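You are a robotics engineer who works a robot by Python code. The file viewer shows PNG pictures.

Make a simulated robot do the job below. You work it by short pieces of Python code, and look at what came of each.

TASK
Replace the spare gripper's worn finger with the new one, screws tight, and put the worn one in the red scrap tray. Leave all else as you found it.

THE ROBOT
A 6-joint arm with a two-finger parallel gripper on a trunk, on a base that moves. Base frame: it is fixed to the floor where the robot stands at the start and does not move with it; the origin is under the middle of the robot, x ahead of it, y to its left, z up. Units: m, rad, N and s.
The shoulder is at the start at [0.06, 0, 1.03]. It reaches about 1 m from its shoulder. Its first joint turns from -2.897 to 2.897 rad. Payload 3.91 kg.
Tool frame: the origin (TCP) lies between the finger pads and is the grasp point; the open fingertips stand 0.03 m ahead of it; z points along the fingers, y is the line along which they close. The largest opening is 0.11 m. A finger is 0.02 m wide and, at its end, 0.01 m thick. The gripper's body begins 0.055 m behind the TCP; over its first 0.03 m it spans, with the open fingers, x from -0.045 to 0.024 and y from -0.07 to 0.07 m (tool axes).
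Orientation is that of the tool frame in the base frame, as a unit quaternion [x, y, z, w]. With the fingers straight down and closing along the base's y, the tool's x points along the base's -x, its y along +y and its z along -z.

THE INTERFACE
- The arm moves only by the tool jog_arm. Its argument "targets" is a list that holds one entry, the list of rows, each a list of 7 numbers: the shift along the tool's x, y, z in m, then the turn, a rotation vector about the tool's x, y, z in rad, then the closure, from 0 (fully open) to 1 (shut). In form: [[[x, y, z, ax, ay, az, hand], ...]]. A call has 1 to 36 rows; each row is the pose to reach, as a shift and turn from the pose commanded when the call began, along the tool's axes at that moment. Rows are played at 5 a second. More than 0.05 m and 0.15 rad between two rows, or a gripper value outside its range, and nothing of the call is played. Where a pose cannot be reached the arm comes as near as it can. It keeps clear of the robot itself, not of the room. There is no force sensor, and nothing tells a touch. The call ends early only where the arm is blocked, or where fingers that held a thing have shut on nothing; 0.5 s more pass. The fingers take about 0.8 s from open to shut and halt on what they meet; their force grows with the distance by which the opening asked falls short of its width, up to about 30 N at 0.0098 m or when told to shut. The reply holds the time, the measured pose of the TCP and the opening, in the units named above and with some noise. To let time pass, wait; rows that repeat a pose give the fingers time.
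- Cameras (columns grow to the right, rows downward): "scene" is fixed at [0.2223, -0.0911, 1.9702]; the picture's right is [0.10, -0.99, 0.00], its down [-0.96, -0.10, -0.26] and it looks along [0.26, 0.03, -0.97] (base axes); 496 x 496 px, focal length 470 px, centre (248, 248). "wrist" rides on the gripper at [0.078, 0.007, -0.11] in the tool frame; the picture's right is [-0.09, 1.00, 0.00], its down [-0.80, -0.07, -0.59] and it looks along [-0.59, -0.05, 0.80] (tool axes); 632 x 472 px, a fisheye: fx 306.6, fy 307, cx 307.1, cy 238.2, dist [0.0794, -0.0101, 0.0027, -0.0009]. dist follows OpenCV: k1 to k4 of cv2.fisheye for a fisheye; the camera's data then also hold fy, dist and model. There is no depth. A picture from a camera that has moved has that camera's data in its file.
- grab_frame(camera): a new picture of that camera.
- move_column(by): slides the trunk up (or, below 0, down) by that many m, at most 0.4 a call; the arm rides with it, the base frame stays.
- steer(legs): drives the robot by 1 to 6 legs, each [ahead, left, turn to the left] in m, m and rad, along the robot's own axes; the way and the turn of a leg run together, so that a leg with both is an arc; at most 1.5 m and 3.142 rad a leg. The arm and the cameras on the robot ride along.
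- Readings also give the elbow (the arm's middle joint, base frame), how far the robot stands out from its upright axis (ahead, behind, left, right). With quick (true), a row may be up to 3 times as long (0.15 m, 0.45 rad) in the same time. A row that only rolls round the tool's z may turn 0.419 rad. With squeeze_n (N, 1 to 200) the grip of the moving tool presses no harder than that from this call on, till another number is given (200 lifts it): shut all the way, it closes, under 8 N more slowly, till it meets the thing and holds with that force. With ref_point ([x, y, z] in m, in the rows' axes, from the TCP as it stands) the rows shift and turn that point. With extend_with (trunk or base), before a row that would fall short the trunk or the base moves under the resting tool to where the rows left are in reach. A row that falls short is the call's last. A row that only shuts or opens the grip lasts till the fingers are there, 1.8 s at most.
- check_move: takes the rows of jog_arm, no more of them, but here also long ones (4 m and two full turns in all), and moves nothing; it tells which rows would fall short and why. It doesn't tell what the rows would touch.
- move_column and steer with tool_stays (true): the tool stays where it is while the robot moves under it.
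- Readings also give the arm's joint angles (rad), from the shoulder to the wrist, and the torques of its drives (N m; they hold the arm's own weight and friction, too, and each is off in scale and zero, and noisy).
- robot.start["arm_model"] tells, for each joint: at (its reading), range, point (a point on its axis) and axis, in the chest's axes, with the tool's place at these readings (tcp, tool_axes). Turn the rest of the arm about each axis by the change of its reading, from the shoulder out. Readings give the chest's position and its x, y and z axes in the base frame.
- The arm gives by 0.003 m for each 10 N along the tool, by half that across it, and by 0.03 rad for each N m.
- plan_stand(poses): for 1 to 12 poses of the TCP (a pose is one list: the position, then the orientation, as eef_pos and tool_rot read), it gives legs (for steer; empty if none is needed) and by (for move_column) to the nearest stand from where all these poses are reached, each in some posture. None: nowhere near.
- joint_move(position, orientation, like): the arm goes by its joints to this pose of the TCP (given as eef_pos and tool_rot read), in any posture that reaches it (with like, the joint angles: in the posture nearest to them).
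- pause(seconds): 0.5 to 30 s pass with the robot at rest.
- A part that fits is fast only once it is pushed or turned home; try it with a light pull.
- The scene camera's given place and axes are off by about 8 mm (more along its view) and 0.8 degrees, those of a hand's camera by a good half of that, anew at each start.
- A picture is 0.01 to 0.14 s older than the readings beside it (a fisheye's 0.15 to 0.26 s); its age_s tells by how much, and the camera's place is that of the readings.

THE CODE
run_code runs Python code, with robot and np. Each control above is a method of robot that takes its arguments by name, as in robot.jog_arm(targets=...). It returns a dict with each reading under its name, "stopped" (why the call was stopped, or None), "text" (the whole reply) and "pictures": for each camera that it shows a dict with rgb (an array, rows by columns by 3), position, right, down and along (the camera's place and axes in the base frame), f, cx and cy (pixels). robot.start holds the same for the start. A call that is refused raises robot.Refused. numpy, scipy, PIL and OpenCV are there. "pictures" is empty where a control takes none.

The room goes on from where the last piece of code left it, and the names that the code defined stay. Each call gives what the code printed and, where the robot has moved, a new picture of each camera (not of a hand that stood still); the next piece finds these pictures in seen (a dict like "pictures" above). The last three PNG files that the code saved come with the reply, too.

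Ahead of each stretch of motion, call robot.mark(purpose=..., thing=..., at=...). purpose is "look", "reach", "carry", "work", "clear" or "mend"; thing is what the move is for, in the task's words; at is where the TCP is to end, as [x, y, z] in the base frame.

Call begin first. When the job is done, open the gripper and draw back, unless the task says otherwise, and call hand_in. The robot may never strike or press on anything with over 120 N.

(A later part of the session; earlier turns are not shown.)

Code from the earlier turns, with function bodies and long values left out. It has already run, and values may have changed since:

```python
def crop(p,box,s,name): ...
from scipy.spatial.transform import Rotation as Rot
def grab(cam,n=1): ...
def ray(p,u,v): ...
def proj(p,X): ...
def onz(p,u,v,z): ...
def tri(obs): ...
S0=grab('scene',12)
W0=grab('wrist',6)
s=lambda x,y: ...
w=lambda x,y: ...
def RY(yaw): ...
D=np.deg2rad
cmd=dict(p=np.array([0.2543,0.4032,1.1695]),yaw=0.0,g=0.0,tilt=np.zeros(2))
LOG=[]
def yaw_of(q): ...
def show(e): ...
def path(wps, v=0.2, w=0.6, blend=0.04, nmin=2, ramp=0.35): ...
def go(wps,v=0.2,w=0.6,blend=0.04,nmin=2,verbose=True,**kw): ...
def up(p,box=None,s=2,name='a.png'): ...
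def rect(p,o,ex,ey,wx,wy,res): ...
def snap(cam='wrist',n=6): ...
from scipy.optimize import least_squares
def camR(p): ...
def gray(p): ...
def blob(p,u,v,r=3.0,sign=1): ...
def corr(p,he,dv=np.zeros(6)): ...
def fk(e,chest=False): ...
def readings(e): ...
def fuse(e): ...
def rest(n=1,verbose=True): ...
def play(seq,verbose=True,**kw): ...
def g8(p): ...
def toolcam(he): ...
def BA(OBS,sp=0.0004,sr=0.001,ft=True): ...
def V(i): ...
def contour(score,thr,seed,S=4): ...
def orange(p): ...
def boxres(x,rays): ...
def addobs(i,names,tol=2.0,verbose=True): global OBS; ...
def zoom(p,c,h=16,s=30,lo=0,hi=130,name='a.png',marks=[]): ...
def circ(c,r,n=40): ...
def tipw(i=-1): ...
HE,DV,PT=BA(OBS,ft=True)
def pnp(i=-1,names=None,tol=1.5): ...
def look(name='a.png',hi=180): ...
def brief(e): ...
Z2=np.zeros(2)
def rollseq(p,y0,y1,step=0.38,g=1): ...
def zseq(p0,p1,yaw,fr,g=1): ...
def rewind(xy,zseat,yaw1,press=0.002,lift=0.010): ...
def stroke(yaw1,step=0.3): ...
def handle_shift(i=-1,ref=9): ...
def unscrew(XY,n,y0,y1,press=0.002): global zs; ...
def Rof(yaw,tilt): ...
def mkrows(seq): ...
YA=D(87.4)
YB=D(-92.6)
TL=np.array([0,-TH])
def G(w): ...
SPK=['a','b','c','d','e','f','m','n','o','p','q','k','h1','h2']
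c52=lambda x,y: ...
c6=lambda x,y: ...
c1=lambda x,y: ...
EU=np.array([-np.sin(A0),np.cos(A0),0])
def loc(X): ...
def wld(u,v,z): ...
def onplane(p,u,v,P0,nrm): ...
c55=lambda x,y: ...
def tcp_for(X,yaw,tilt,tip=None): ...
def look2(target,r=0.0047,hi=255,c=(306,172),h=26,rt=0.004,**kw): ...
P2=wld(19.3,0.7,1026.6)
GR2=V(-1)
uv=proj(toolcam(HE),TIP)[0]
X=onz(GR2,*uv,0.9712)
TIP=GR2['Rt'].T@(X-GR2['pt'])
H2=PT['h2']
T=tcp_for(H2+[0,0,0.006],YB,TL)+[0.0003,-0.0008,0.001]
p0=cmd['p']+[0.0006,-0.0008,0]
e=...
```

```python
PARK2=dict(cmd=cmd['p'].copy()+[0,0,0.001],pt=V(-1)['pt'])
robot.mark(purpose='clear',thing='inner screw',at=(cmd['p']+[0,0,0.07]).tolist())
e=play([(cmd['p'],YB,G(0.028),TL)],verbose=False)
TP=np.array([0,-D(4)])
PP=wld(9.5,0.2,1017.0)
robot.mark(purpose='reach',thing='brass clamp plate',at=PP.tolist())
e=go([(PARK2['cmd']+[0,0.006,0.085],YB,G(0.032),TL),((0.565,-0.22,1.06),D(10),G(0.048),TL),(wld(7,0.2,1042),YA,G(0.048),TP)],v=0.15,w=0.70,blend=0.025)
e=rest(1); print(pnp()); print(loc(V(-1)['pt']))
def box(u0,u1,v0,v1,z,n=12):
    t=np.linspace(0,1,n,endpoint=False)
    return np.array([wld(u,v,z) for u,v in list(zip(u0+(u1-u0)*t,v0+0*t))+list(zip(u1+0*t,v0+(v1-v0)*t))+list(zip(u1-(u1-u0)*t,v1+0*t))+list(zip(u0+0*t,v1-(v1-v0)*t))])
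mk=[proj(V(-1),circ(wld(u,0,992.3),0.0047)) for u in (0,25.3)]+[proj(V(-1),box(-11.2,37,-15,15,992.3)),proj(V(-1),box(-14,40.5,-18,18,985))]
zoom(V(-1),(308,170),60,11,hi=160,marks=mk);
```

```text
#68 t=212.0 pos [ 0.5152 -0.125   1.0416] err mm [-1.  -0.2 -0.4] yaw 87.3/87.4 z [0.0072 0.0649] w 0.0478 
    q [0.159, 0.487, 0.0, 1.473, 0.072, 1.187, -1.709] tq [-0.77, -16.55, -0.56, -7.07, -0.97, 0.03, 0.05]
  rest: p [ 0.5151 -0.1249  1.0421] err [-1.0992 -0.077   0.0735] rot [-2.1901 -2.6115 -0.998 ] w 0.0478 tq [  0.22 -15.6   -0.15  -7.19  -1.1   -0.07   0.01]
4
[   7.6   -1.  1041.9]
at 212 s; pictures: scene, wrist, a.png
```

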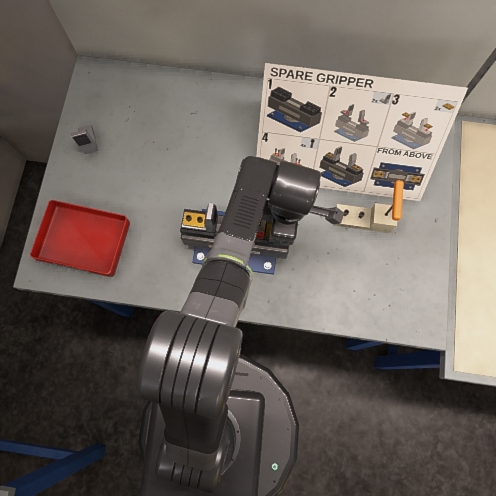

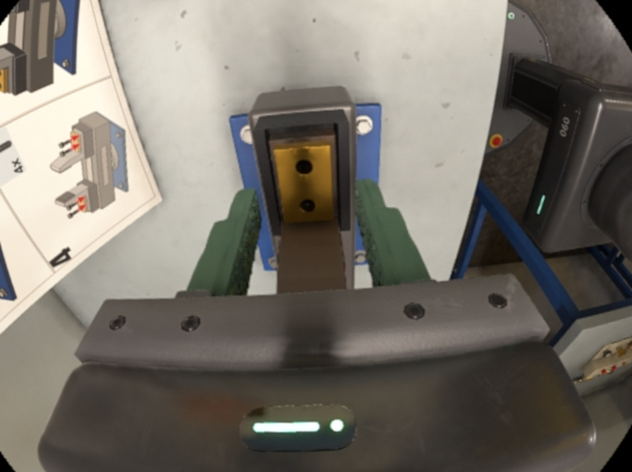

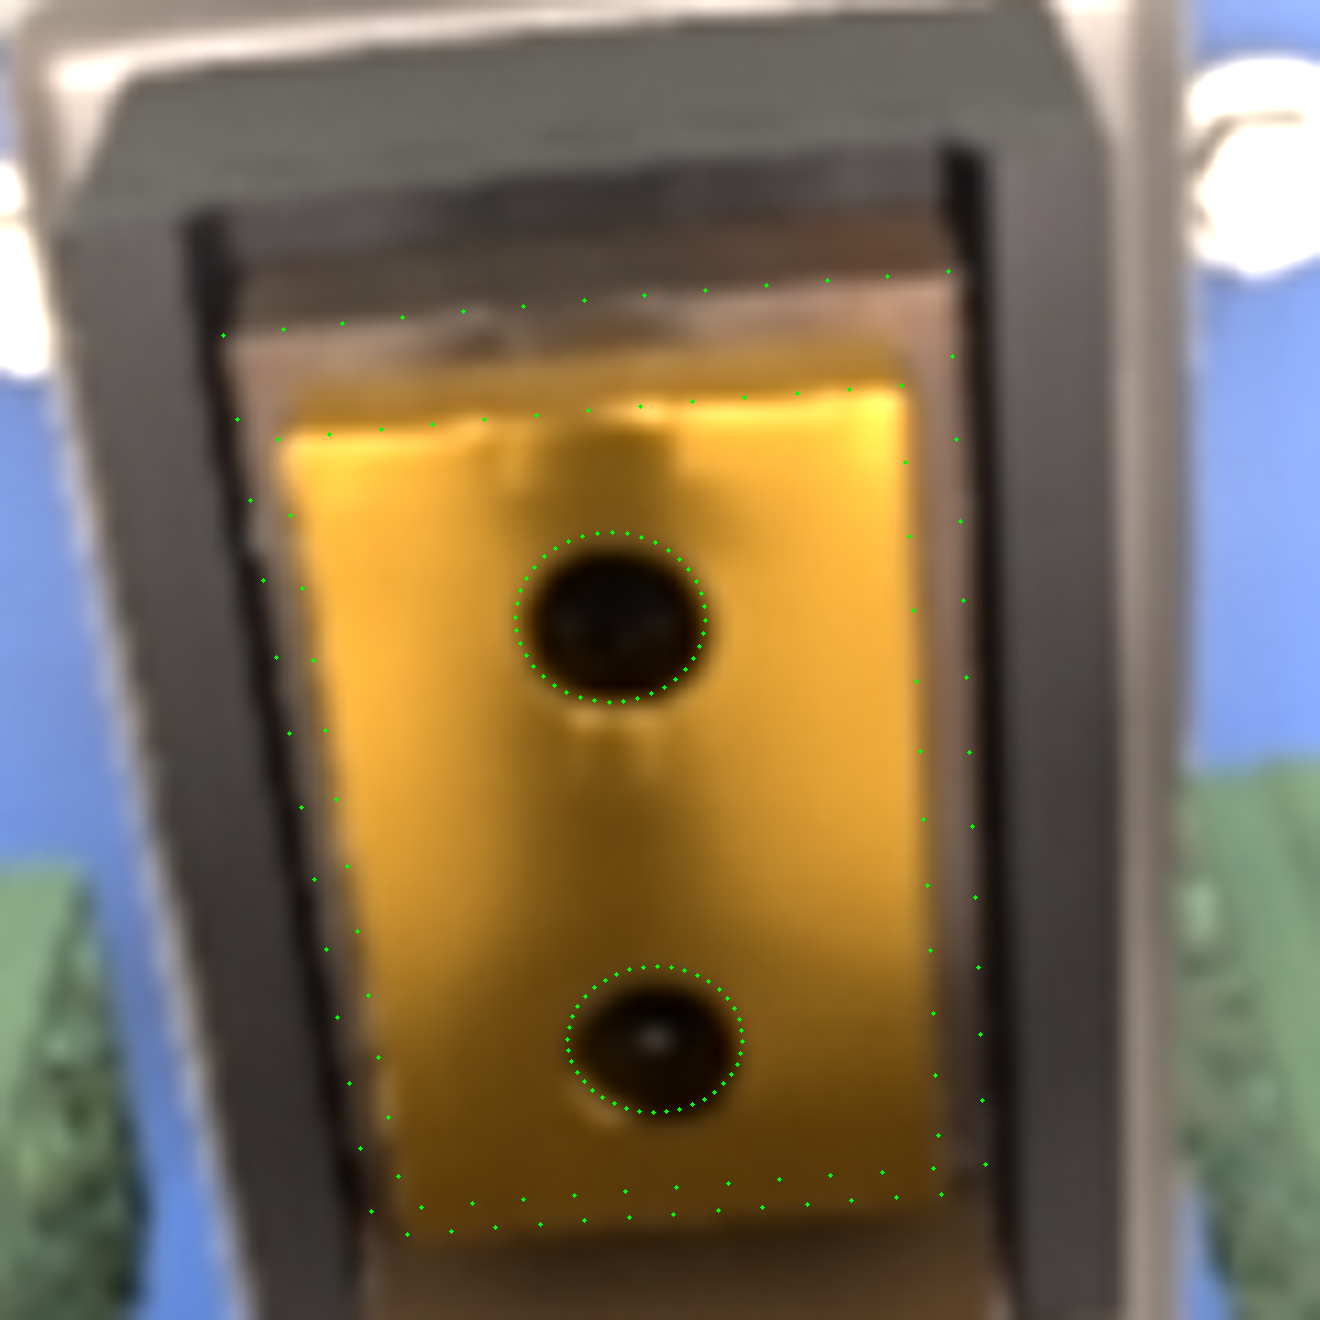

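```python
PP=wld(10.3,0.0,1016.8)
e=play(path([(PP,YA,G(0.042))],v=0.05)+[(PP,YA,1.0,TP)]); e=rest(1); pnp(); GRP=V(-1); GRPi=len(LOG)-1; print(loc(GRP['pt']))
mk=[proj(V(-1),circ(wld(u,0,992.3),0.0047)) for u in (0,25.3)]+[proj(V(-1),box(-11.2,37,-15,15,992.3)),proj(V(-1),box(-14,40.5,-18,18,985))]
zoom(V(-1),(308,185),60,11,hi=160,marks=mk,name='b.png');
PLATE_PARK=np.array([0.452,-0.238,0.86+1.0168-0.9853])
robot.mark(purpose='carry',thing='brass clamp plate to the bench',at=PLATE_PARK.tolist())
if 0.026<e['grip_width']<0.032:
    e=go([(PP+[0,0,0.03]-0.002*EU,None,1)],v=0.05); e=rest(1); pnp()
zoom(V(-1),(308,170),60,11,hi=160);
```

```text
#69 t=214.9 pos [ 0.5173 -0.12    1.0158] err mm [ 1.1  1.5 -1. ] yaw 87.3/87.4 z [0.0045 0.0706] w 0.0356 
    q [0.15, 0.52, 0.0, 1.504, 0.077, 1.124, -1.707] tq [0.37, -15.68, -0.59, -6.08, -1.31, 0.02, 0.01]
  rest: p [ 0.5167 -0.1202  1.0158] err [ 0.5577  1.3141 -0.9754] rot [ 1.0202 -0.76   -1.1979] w 0.0356 tq [  0.97 -15.39  -0.51  -5.9   -1.35   0.07  -0.03]
[  12.1   -0.4 1016.1]
at 215 s; pictures: scene, wrist, b.png, a.png
```

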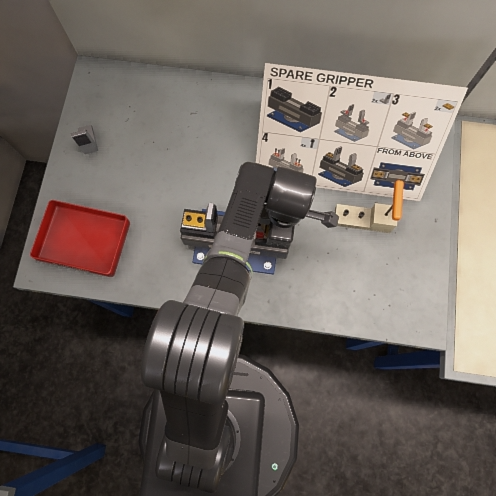

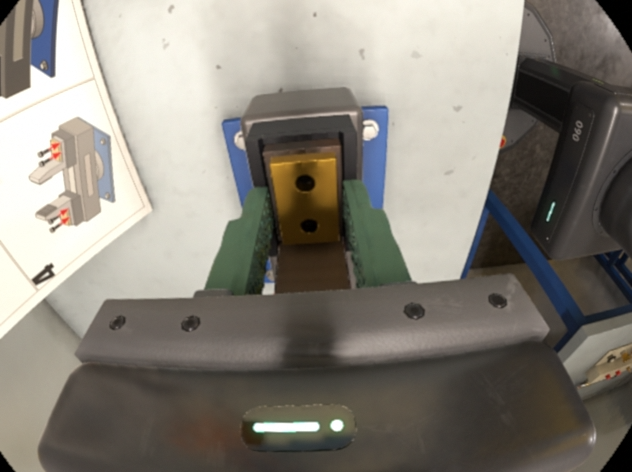

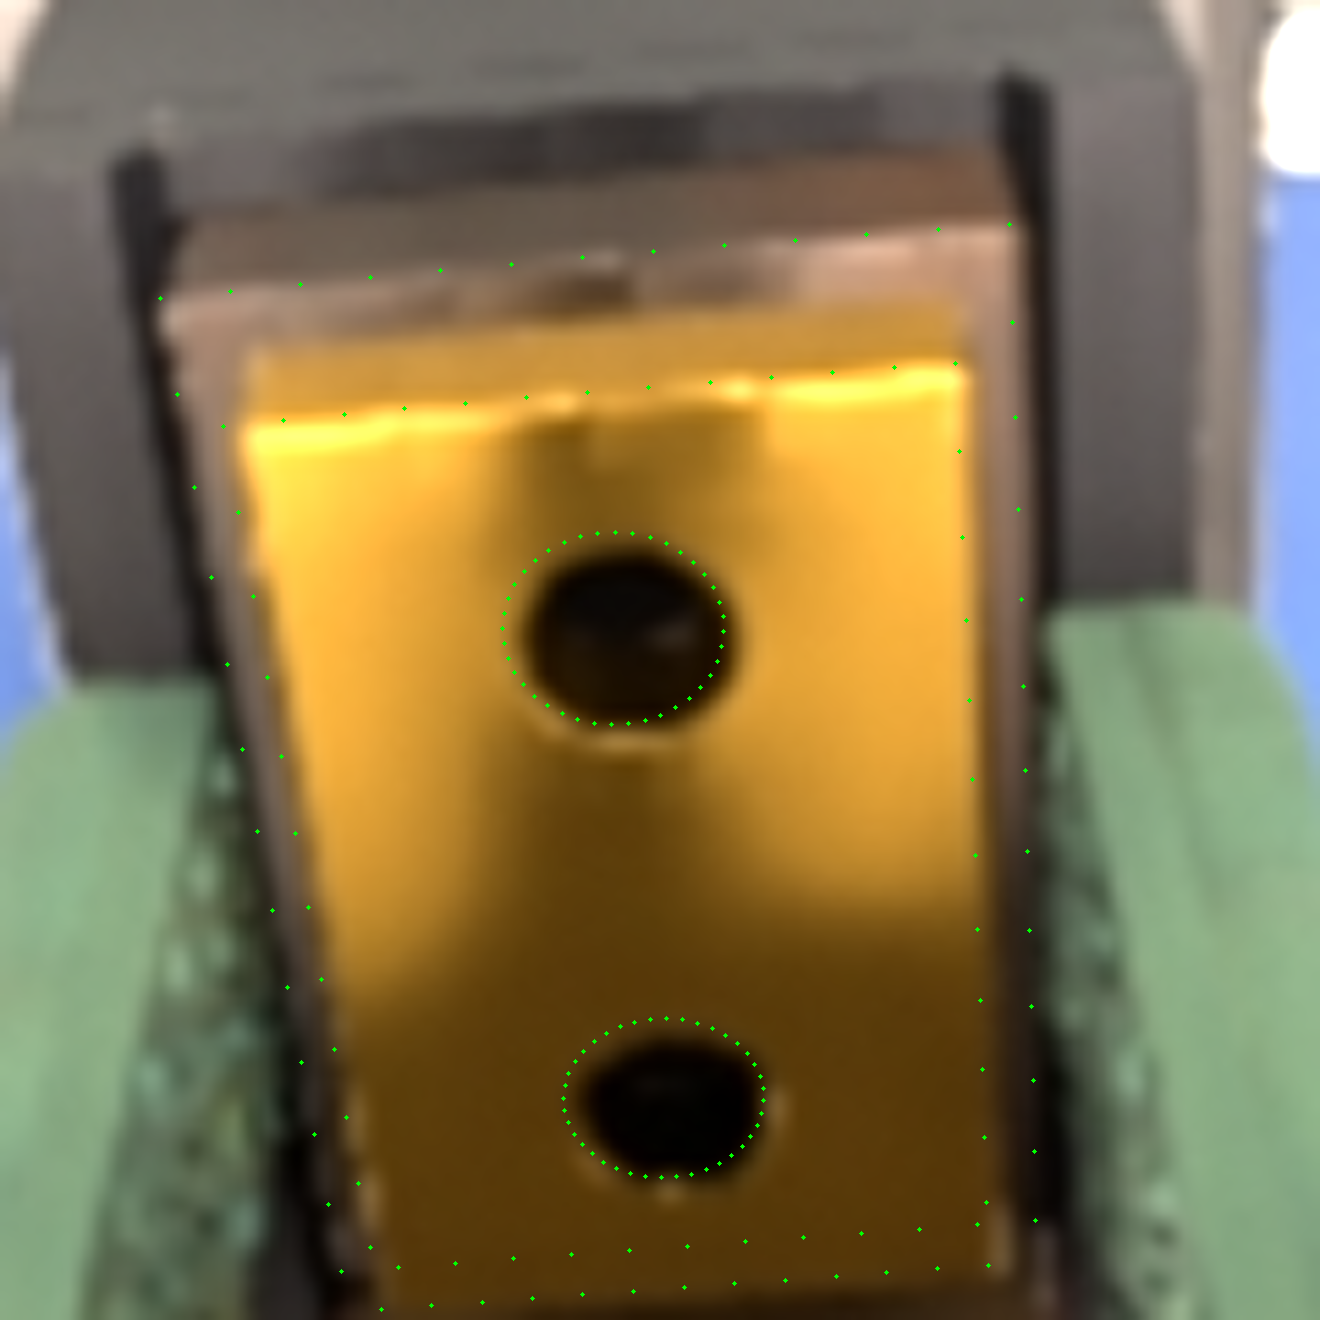

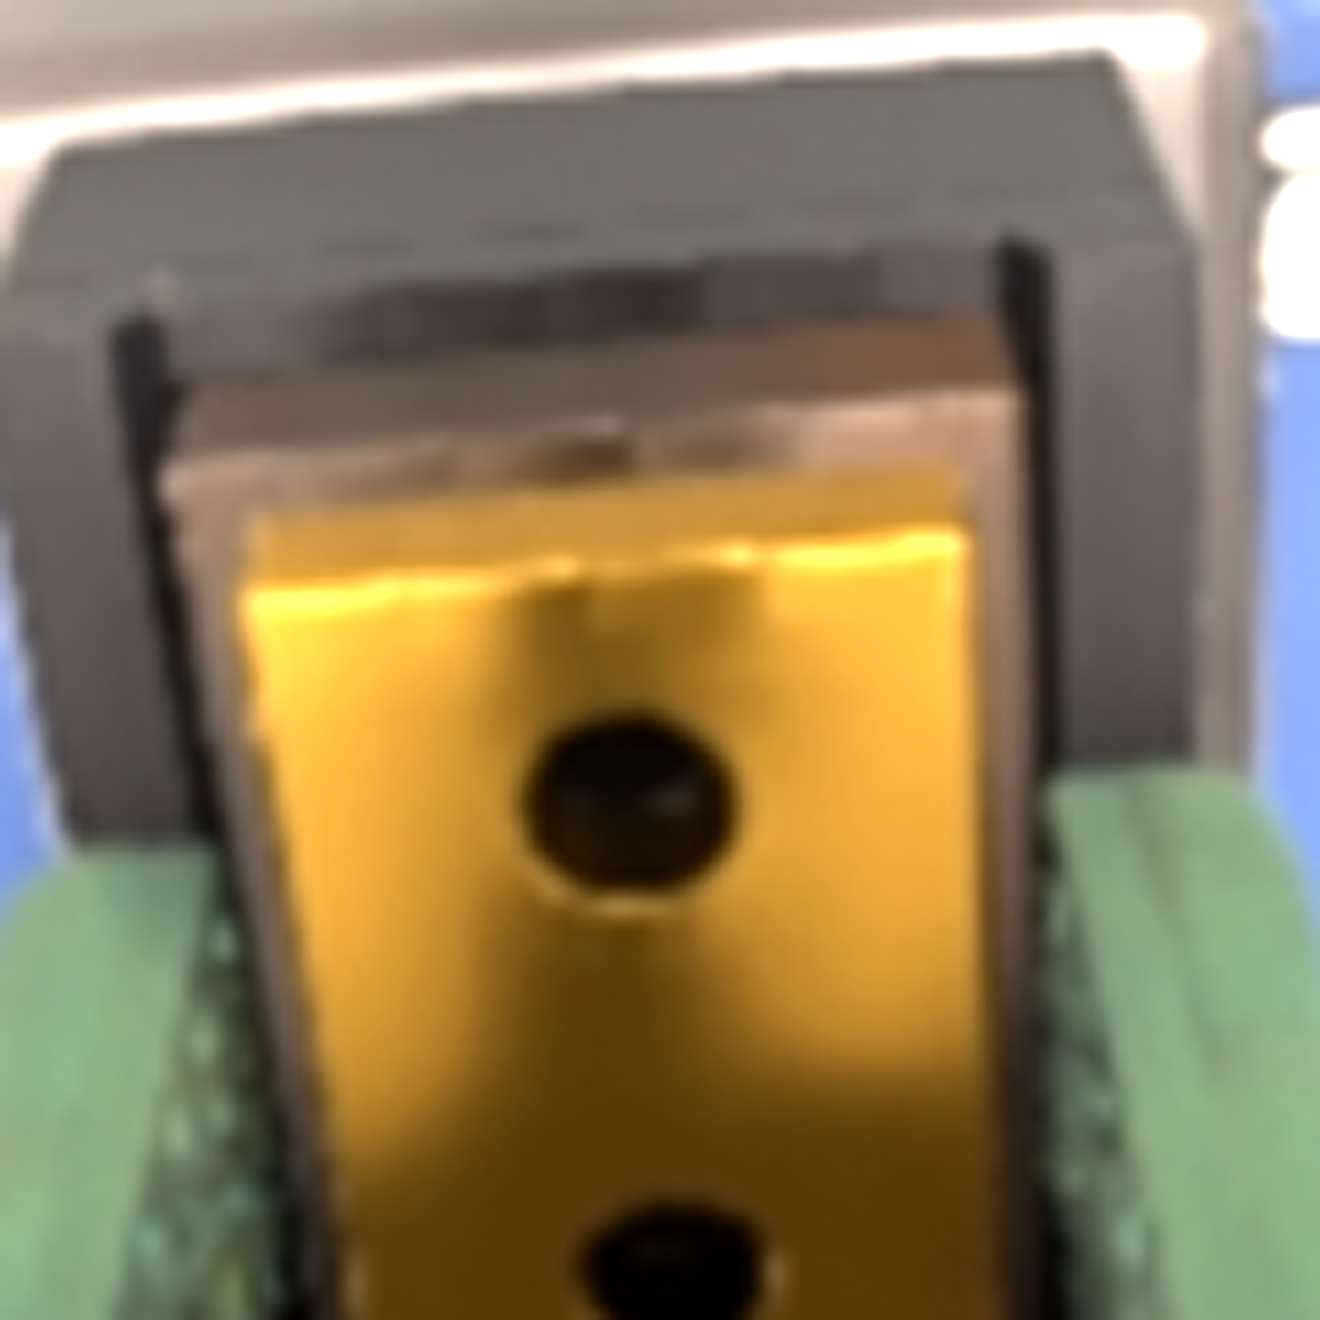

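```python
PP=wld(9.8,0.0,1019.2)
robot.mark(purpose='mend',thing='brass clamp plate',at=PP.tolist())
e=play([(cmd['p'],YA,G(0.041),TP),(PP,YA,G(0.041),TP),(PP,YA,G(0.041),TP),(PP,YA,1.0,TP)]); e=rest(1); pnp(); GRP=V(-1); GRPi=len(LOG)-1; print(loc(GRP['pt']))
PLATE_PARK=np.array([0.452,-0.238,0.86+GRP['pt'][2]-0.985])
robot.mark(purpose='carry',thing='brass clamp plate to the bench',at=PLATE_PARK.tolist())
if 0.026<e['grip_width']<0.032:
    e=go([(PP+[0,0,0.03]-0.002*EU,None,1)],v=0.05); e=rest(1); pnp()
zoom(V(-1),(308,170),60,11,hi=160);
```

```text
#70 t=217.5 pos [ 0.5171 -0.1206  1.0177] err mm [ 1.   1.4 -1.5] yaw 87.2/87.4 z [-0.0025  0.0722] w 0.0294 
    q [0.154, 0.518, 0.0, 1.499, 0.077, 1.136, -1.709] tq [-0.79, -16.8, -0.58, -7.52, -1.08, -0.02, 0.0]
  rest: p [ 0.5167 -0.1206  1.0179] err [ 0.5764  1.3746 -1.2506] rot [ 3.3093  5.3902 -2.08  ] w 0.0294 tq [ -0.07 -16.16  -0.22  -6.92  -1.13  -0.07   0.03]
[  11.1   -0.4 1017.9]
#71 t=219.7 pos [ 0.5154 -0.1234  1.049 ] err mm [-0.7  0.6 -0.2] yaw 87.2/87.4 z [-0.0025  0.0722] w 0.0294 
    q [0.157, 0.482, 0.0, 1.457, 0.075, 1.215, -1.705] tq [0.28, -16.52, -0.12, -7.35, -1.12, -0.13, -0.02]
  rest: p [ 0.5157 -0.1231  1.049 ] err [-0.3237  0.9346 -0.2205] rot [ 3.046   5.1338 -3.0507] w 0.0294 tq [ -0.63 -16.42  -0.48  -7.58  -1.17  -0.01   0.  ]
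at 220 s; pictures: scene, wrist, a.png
```

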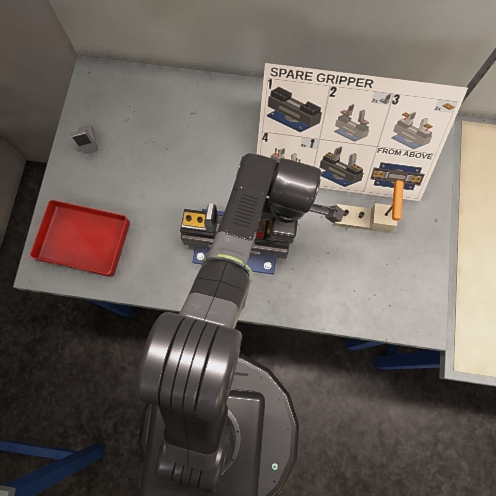

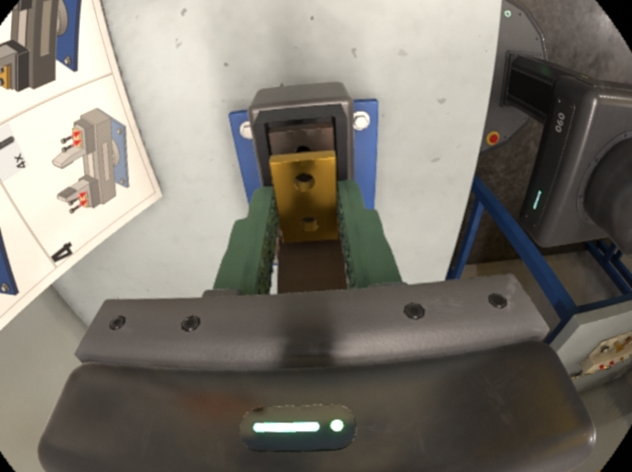

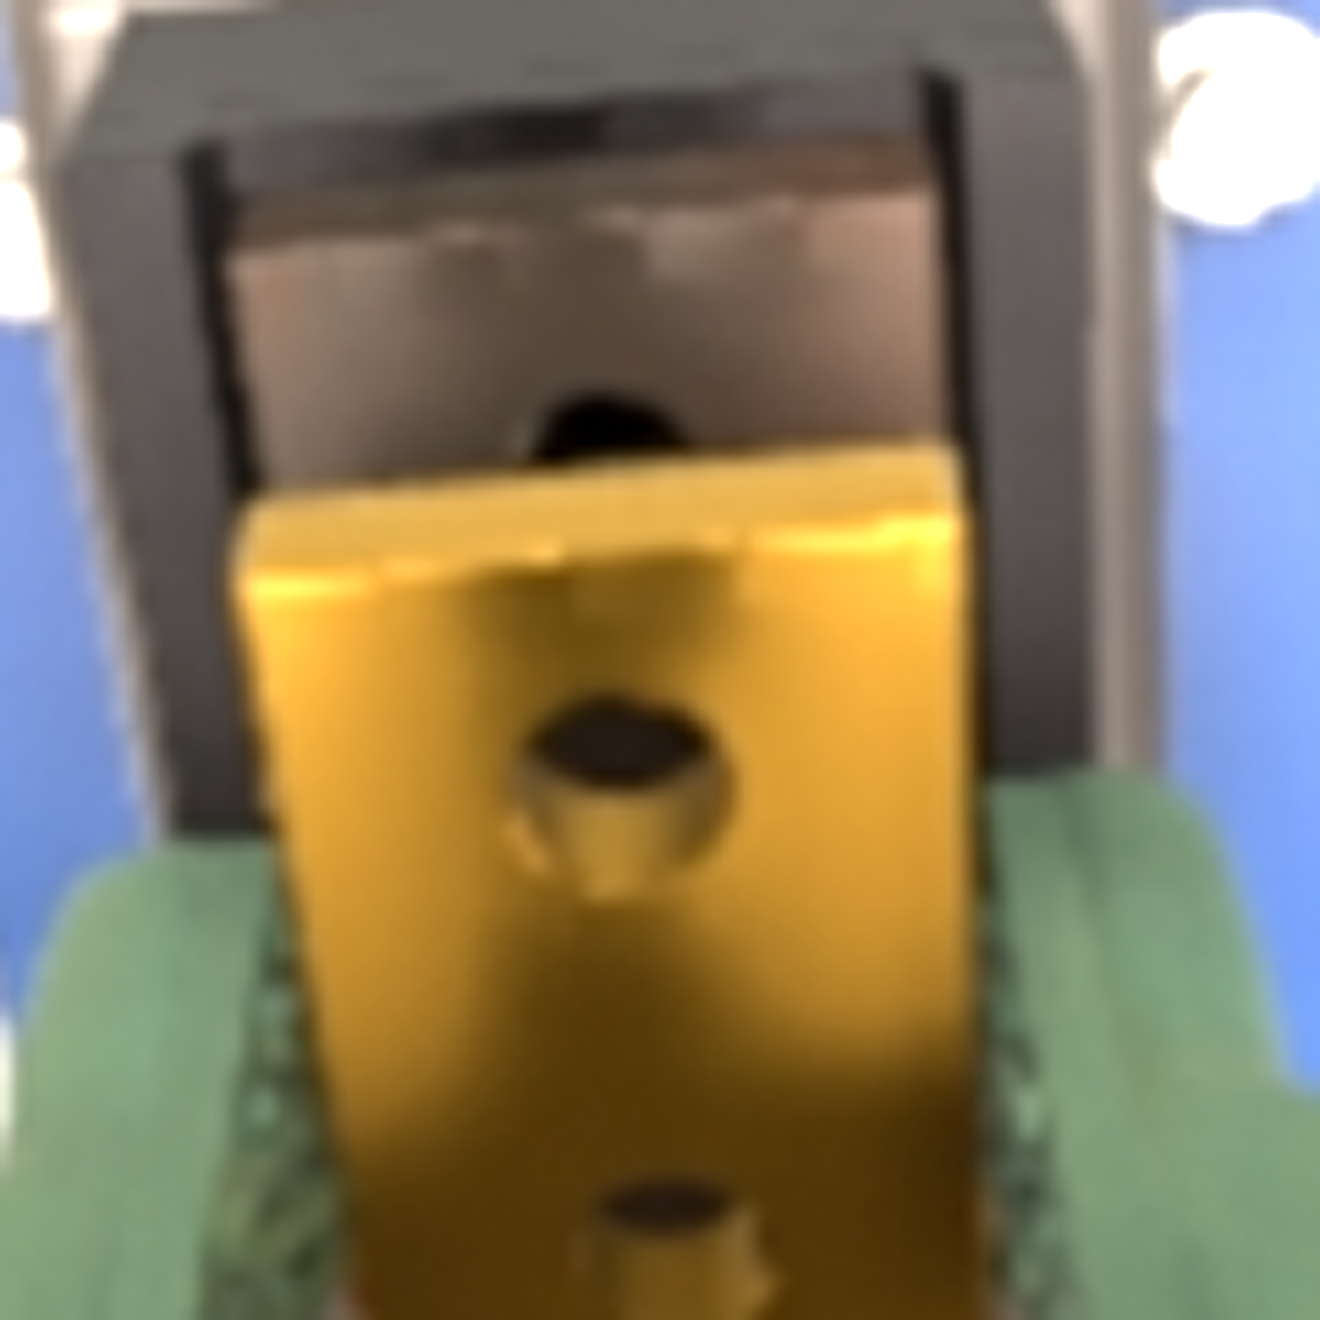

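```python
e=go([((0.456,-0.235,1.035),None,1),(PLATE_PARK+[0,0,0.012],None,1)],v=0.18,blend=0.05,verbose=False); brief(e)
e=go([(PLATE_PARK+[0,0,-0.0003],None,1)],v=0.025); e=rest(1); pnp(); print(V(-1)['pt'])
```

```text
#72 yaw 87.4 lag -1.3 mrad  z 0.9045 (cmd 0.9049) tip [ 0.4498 -0.2401  0.8479] w 0.0294 q7 -2.014 tq [-0.23, -18.6, -0.16, -5.21, -1.05, 0.08, 0.1]
#73 t=223.8 pos [ 0.4522 -0.2382  0.8918] err mm [ 0.2 -0.2 -0.8] yaw 87.3/87.4 z [-0.0026  0.0722] w 0.0294 
    q [0.433, 0.709, 0.0, 1.637, 0.087, 0.827, -2.016] tq [0.22, -17.56, -0.49, -4.74, -1.04, -0.06, 0.02]
  rest: p [ 0.4521 -0.2378  0.893 ] err [0.1342 0.2231 0.3184] rot [ 3.4435  5.1487 -1.1751] w 0.0294 tq [ -0.24 -18.32  -0.53  -5.03  -0.91  -0.02   0.04]
[ 0.4521 -0.2378  0.893 ]
at 224 s; pictures: scene, wrist
```

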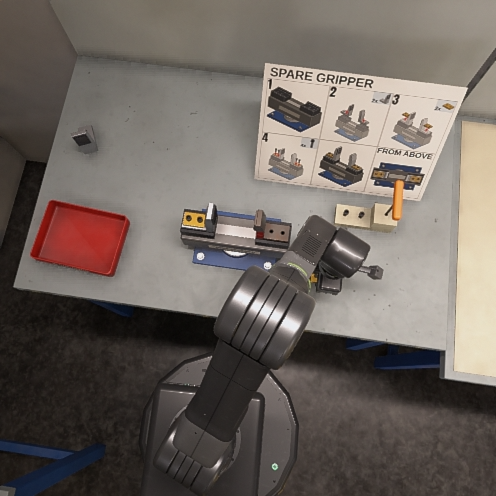

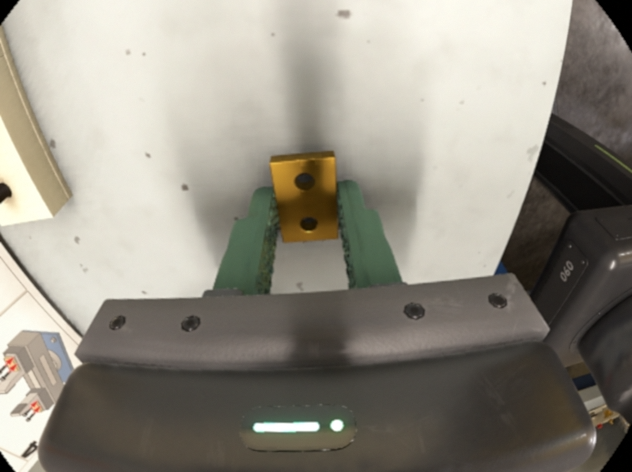

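```python
PARKP=dict(cmd=cmd['p'].copy(),pt=V(-1)['pt'])
robot.mark(purpose='clear',thing='brass clamp plate',at=(cmd['p']+[0,0,0.07]).tolist())
e=play([(cmd['p'],YA,G(0.048),TP)],verbose=False)
PF=wld(48.5,-0.3,1040)
robot.mark(purpose='reach',thing='worn finger',at=PF.tolist())
e=go([((0.456,-0.235,1.04),YA,G(0.058),TP/2),(wld(-10,0,1060),YA,G(0.058),Z2),(wld(30,-0.3,1047),YA,G(0.056),Z2),(PF,YA,G(0.052),Z2)],v=0.16,blend=0.04)
e=rest(1); print(pnp(),loc(V(-1)['pt'])); REF=len(LOG)-1
mk=[proj(V(-1),circ(wld(u,-0.2,985),0.0047)) for u in (0.3,25.6)]+[proj(V(-1),box(-14,40.5,-18,18,985))]
zoom(V(-1),(308,140),60,11,hi=160,marks=mk);
```

```text
#75 t=227.9 pos [ 0.5175 -0.0831  1.0391] err mm [-0.1  0.2 -0.9] yaw 87.6/87.4 z [ 0.0013 -0.0043] w 0.0525 
    q [0.037, 0.469, 0.0, 1.518, -0.003, 1.15, -1.562] tq [0.38, -15.25, -0.47, -7.19, -1.08, -0.07, 0.05]
  rest: p [ 0.5177 -0.0828  1.0385] err [ 0.0625  0.5236 -1.471 ] rot [-2.5013 -0.8181  2.2929] w 0.0525 tq [ -0.06 -15.7   -0.51  -7.15  -1.13  -0.12   0.02]
1 [  49.    -0.3 1038.5]
at 228 s; pictures: scene, wrist, a.png
```

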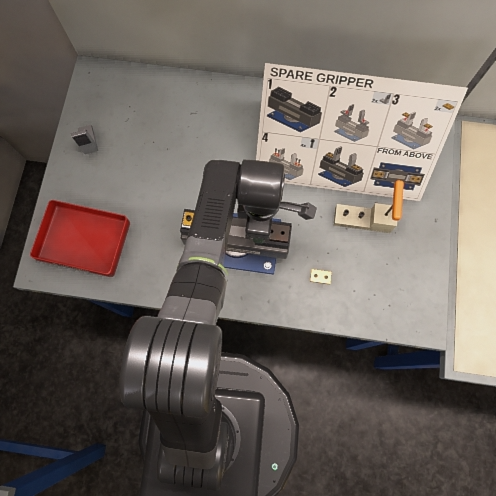

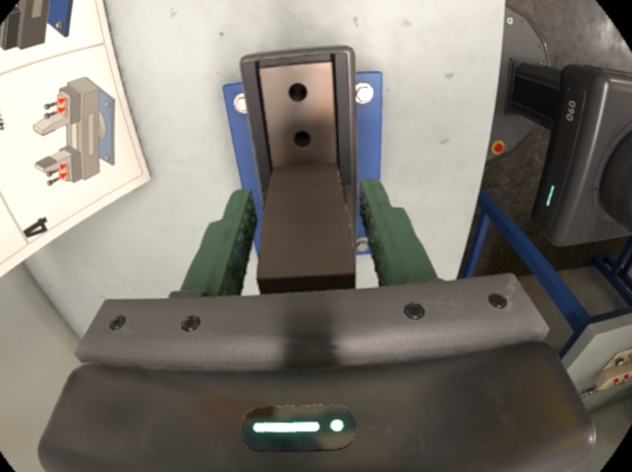

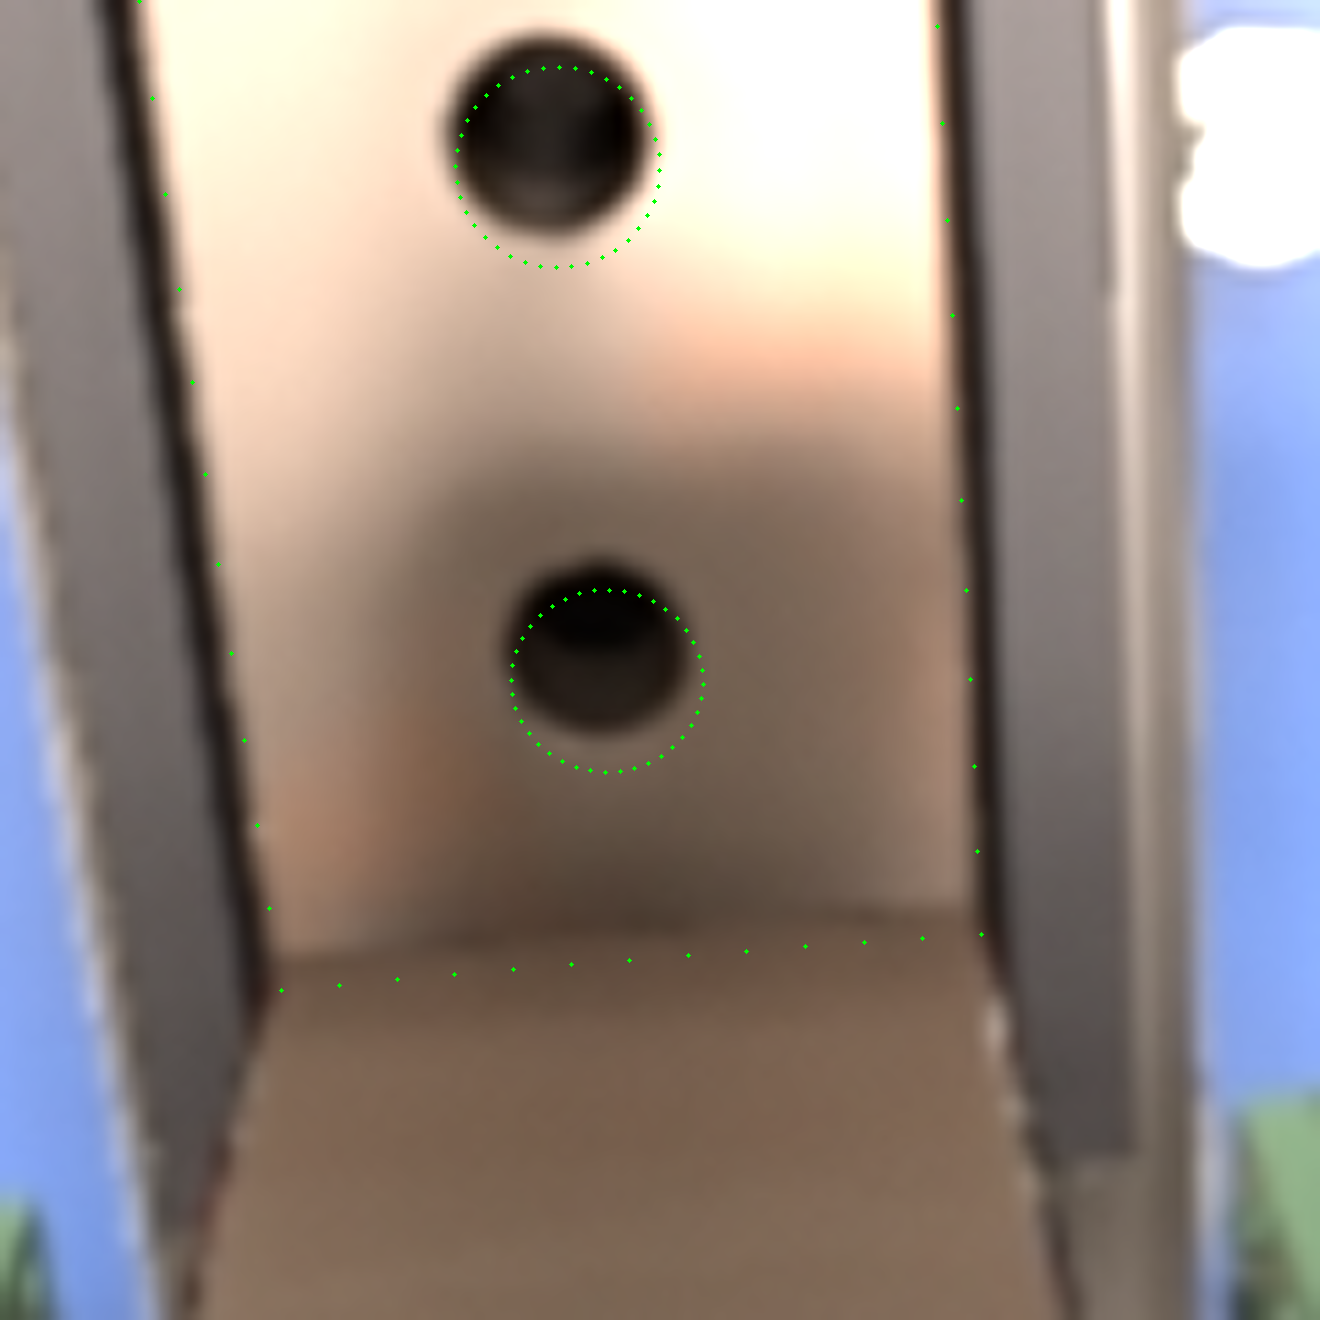

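```python
e=play([(PF,YA,1.0,Z2)]); GRF=V(-1)
robot.mark(purpose='carry',thing='worn finger to the scrap tray',at=[0.49,0.37,0.935])
assert 0.033<e['grip_width']<0.038
e=go([(PF+[0,0,0.035],None,1),(wld(103,-0.3,1115),None,1)],v=0.09,blend=0.015); e=rest(1); SEAT=len(LOG)-1
up(e['W2'],(220,20,400,200),s=7)
# scene camera
so={'h1':(1172,218),'h2':(1078,206),'bFR':(617,513),'sOut':(708,305),'sIn':(638,297),'a':(978,439),'k':(1146,689),'n':(1332,505),'o':(1400,468),'p':(1383,316),'e':(802,270),'d':(855,463)}
X=[];U=[]
for n,(x,y) in so.items():
    if n=='k': continue
    X.append(PT[n]);U.append((165+x/6,180+y/6))
Wc=corr(W0,HE)
tcn=tri([(V(0),1470/2.5,370/2.5),(Wc,376,165)])[0]; tcn=onz(V(0),1470/2.5,370/2.5,0.86); X.append(tcn);U.append((13,287))
X.append(tri([(V(0),781/2.5,386/2.5),(Wc,513/4,180+292/4)])[0]);U.append((165+213/6,180+457/6))
X=np.array(X);U=np.array(U)
def scam(p,d):
    R=Rot.from_rotvec(d[3:]).as_matrix()@camR(p); q=dict(p); q.update(position=p['position']+d[:3],right=R[:,0],down=R[:,1],along=R[:,2]); return q
o=least_squares(lambda d:np.r_[((proj(scam(S0,d),X)-U)/0.3).ravel(),d/np.array([.008,.008,.015,.014,.014,.014])],np.zeros(6),loss='soft_l1'); SD=o.x; print(SD,o.fun*0.3)
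SC=scam(S0,SD)
print('tray floor',[onz(SC,20+x/5,100+y/5,0.863) for x,y in [(185,532),(522,605),(95,790)]])
print('tray rim',tri([(SC,20+448/5,100+868/5),(V(0),1200/2.5,360/2.5)]),tri([(SC,20+153/5,100+502/5),(V(0),1295/2.5,648/2.5)]))
n20=lambda x,y,z:onz(SC,60+x/20,115+y/20,z)
print('new finger: front right bottom',n20(762,712,0.86),'front left bottom',n20(490,782,0.86),'foot end R',n20(628,200,0.87),'foot end L',n20(355,262,0.87),'top front L,R',n20(225,435,0.951),n20(522,365,0.951))
```

```text
#76 t=229.4 pos [ 0.5178 -0.0832  1.0388] err mm [ 0.2  0.1 -1.2] yaw 87.6/87.4 z [-0.0001 -0.0028] w 0.0359 
    q [0.037, 0.471, 0.0, 1.518, -0.002, 1.15, -1.564] tq [-0.4, -16.03, -0.67, -6.69, -1.03, 0.14, -0.01]
#77 t=231.6 pos [ 0.5206 -0.0283  1.1147] err mm [ 0.5  0.6 -0.3] yaw 87.6/87.4 z [-0.0001 -0.0028] w 0.0359 
    q [-0.082, 0.386, 0.0, 1.407, -0.002, 1.347, -1.445] tq [0.29, -15.26, -0.34, -8.81, -1.35, -0.02, 0.0]
  rest: p [ 0.5205 -0.0279  1.1147] err [ 0.4587  0.9826 -0.3119] rot [-0.3892 -0.2891  1.9219] w 0.0359 tq [ -0.21 -15.23  -0.41  -8.89  -1.39  -0.08   0.01]
[-0.0066  0.0001  0.0083  0.0057  0.0079 -0.0059] [-0.0132  0.129   0.1846  0.0313  0.0801  0.1267 -0.0955  0.0559  0.0049 -0.0304  0.1182  0.0243  0.0227 -0.166   0.0071  0.1361 -0.0723 -0.1517 -0.169
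 -0.3755 -0.1741  0.0528 -0.0523 -0.0785  0.1707  0.1114 -0.2467  0.0026  0.1654  0.1229  0.1683 -0.1258]
tray floor [array([0.5685, 0.4336, 0.863 ]), array([0.5463, 0.258 , 0.863 ]), array([0.4327, 0.451 , 0.863 ])]
tray rim (array([0.403 , 0.2592, 0.9023]), [0.0007782545265668257, 0.0007782545265665892]) (array([0.5696, 0.4345, 0.9013]), [0.0006684830183320158, 0.0006684830183319555])
new finger: front right bottom [0.7313 0.3586 0.86  ] front left bottom [0.7181 0.3922 0.86  ] foot end R [0.7976 0.3851 0.87  ] foot end L [0.7853 0.4192 0.87  ] top front L,R [0.7194 0.3932 0.951 ] [0.732  0.3591 0.951 ]
at 232 s; pictures: scene, wrist, a.png
```

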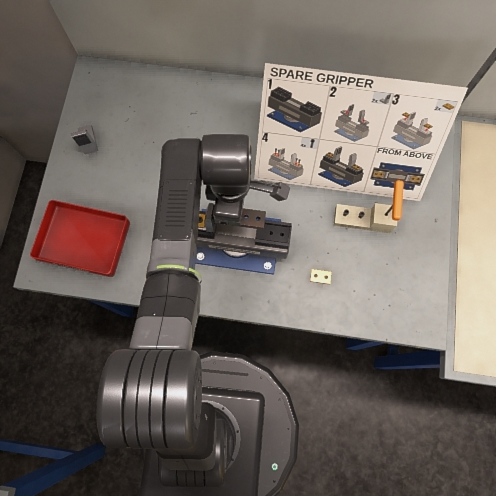

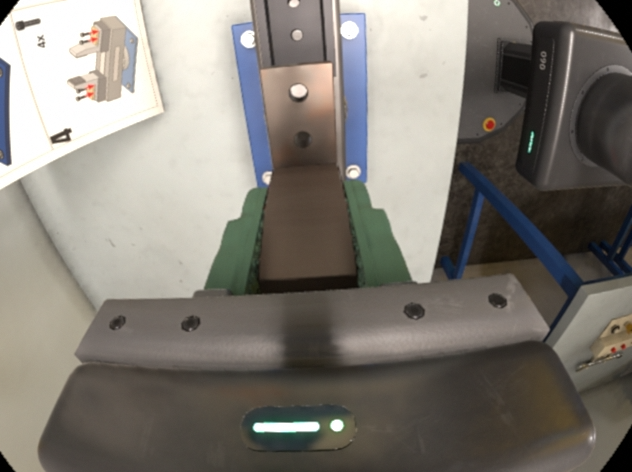

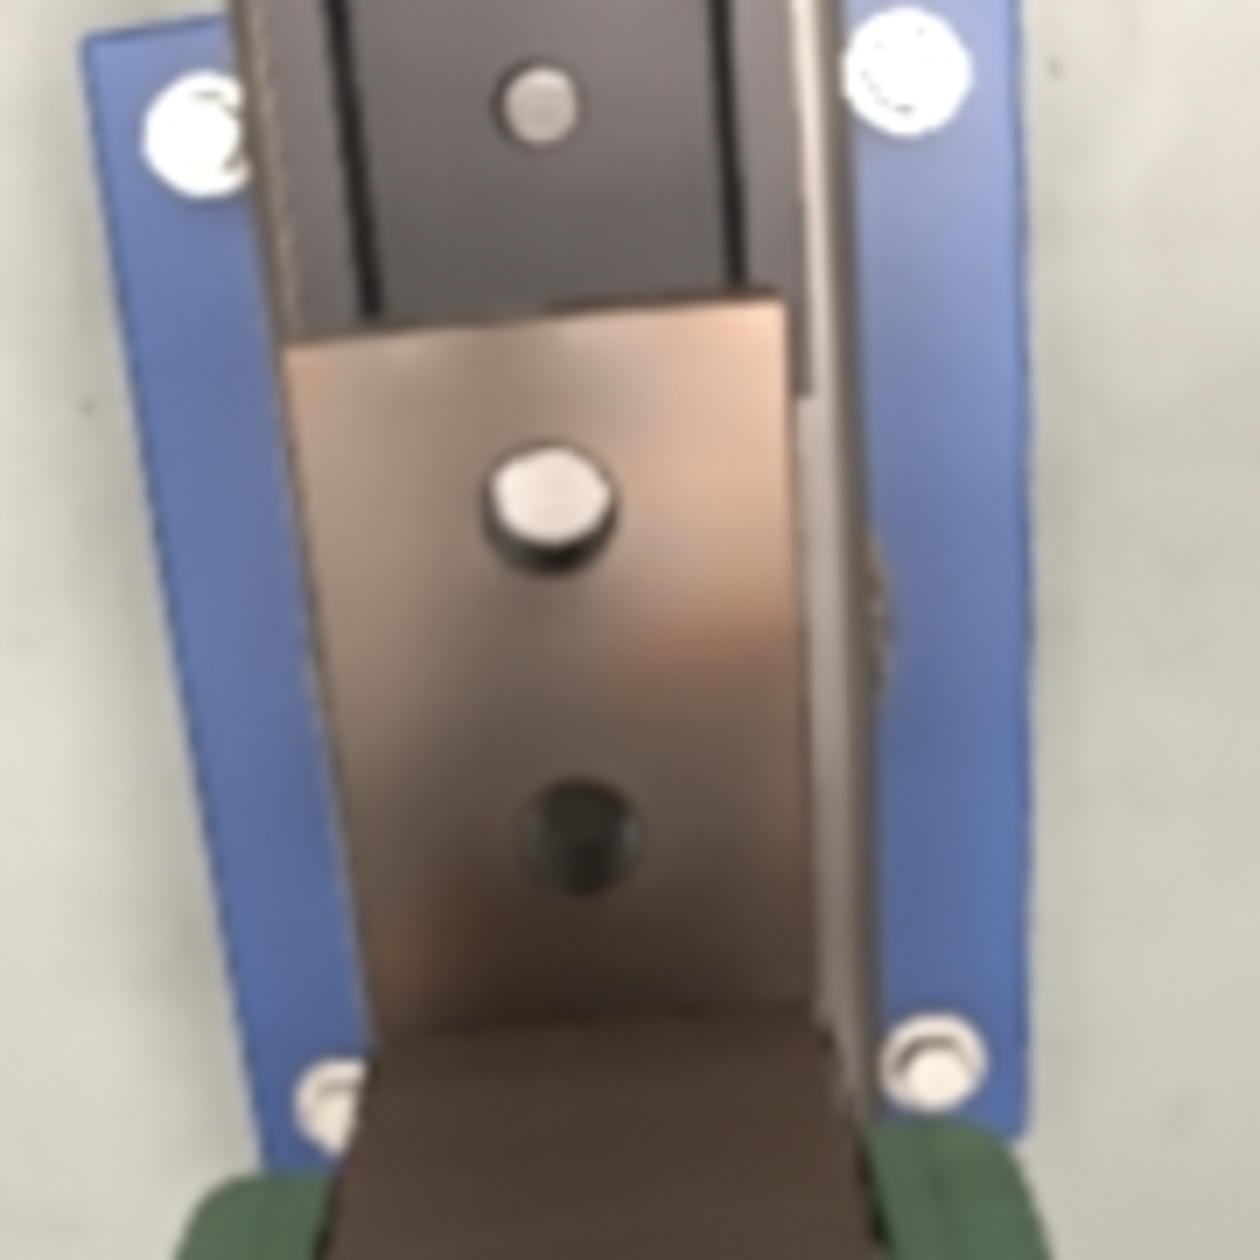

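```python
TR=np.array([0.464,0.360,0.9275])
e=go([(wld(108,-8,1160),D(92),1),((0.49,0.16,1.155),D(120),1),(TR+[0,-0.01,0.11],D(148),1),(TR+[0,0,0.012],D(150),1)],v=0.2,blend=0.03); e=rest(1)
up(e['W2'],(100,0,520,300),s=3)
```

```text
#78 t=236.5 pos [0.4642 0.3616 0.9388] err mm [ 0.2  1.6 -0.7] yaw 149.9/150.0 z [-0.0054 -0.0048] w 0.0359 
    q [-0.85, 0.756, 0.0, 1.374, 0.002, 1.018, -1.768] tq [-0.09, -21.76, -0.72, -6.7, -1.12, -0.16, -0.03]
  rest: p [0.4637 0.3619 0.9387] err [-0.3327  1.9424 -0.7965] rot [-4.0357  5.4149 -1.7168] w 0.0359 tq [ -0.05 -21.59  -0.16  -6.97  -1.2   -0.04   0.04]
at 237 s; pictures: scene, wrist, a.png
```

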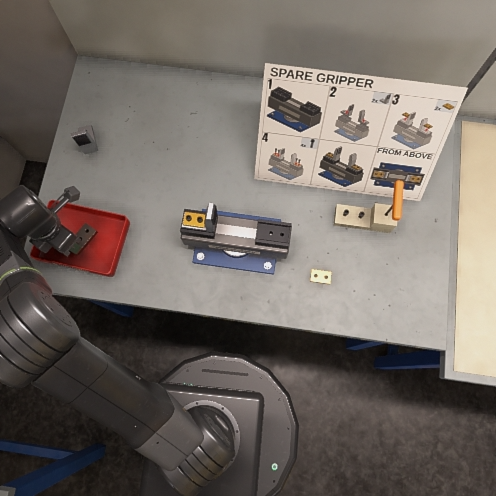

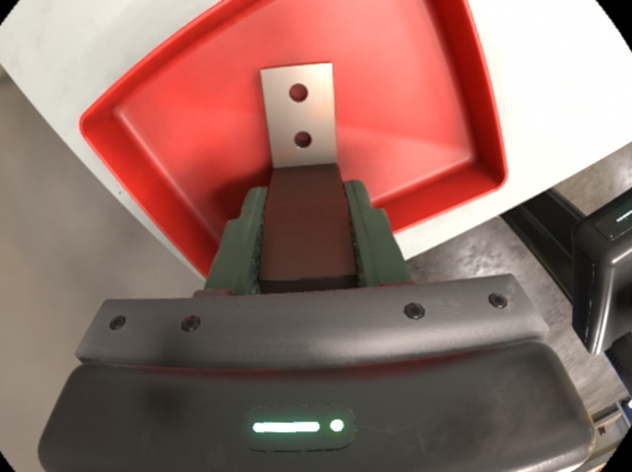

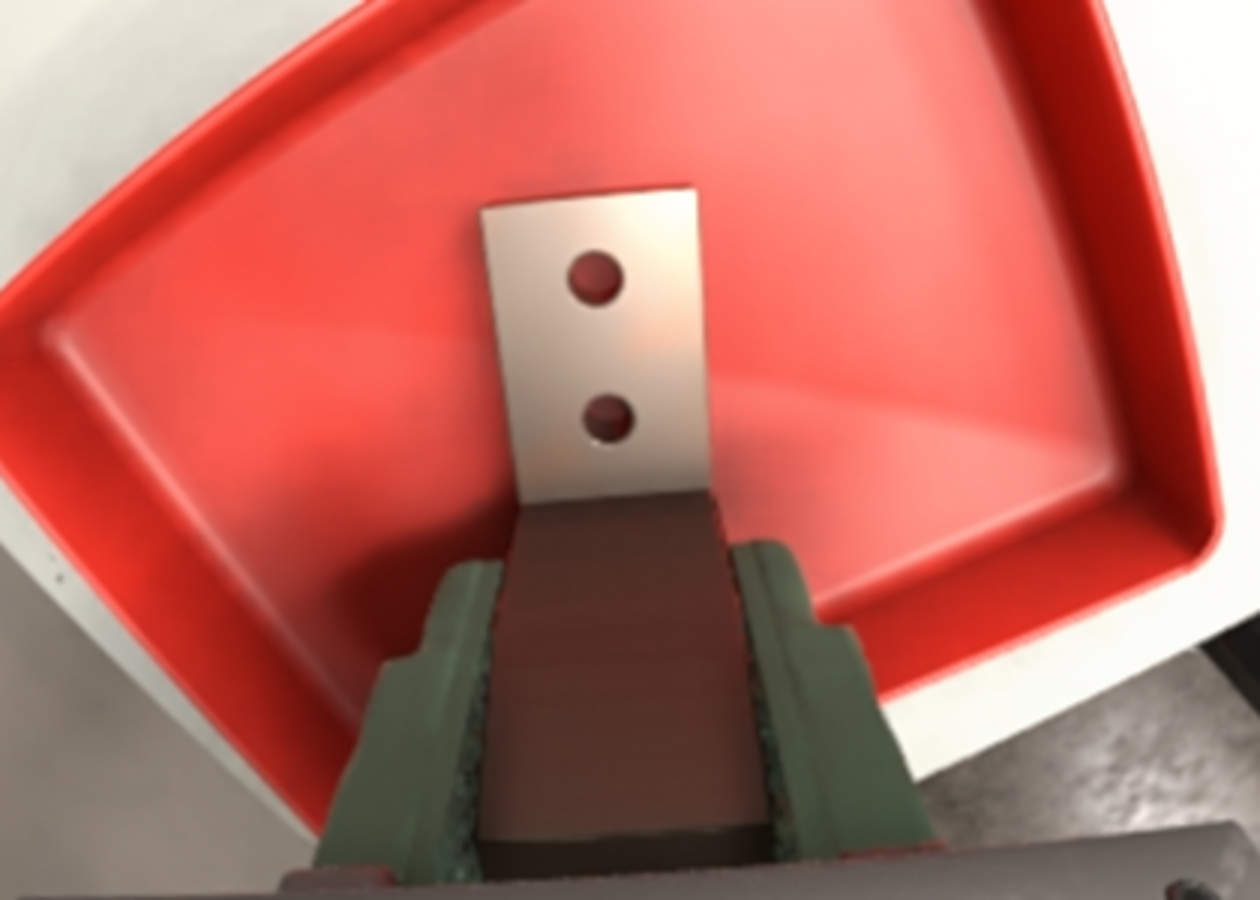

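```python
e=go([(TR+[0,0,-0.001],None,1)],v=0.025)
NF=np.array([0.733,0.379,0.9245])
seq=[(TR+[0,0,0.09],D(150),0.5,Z2),(NF+[0,0,0.08],D(198),0.5,Z2),(NF,D(198),0.5,Z2),(NF,D(200),0.5,Z2),(NF,D(202),0.5,Z2)]
print(robot.check_move(targets=[mkrows(seq)])['text'])
```

```text
#79 t=238.3 pos [0.464  0.3604 0.93  ] err mm [0.  0.4 3.5] yaw 149.9/150.0 z [ 0.0053 -0.0035] w 0.0359 
    q [-0.85, 0.766, 0.0, 1.384, -0.005, 0.988, -1.765] tq [-1.32, -16.73, -0.42, -3.46, -0.32, 0.13, 0.06]
every row is in reach
at 238 s; pictures: scene, wrist
```

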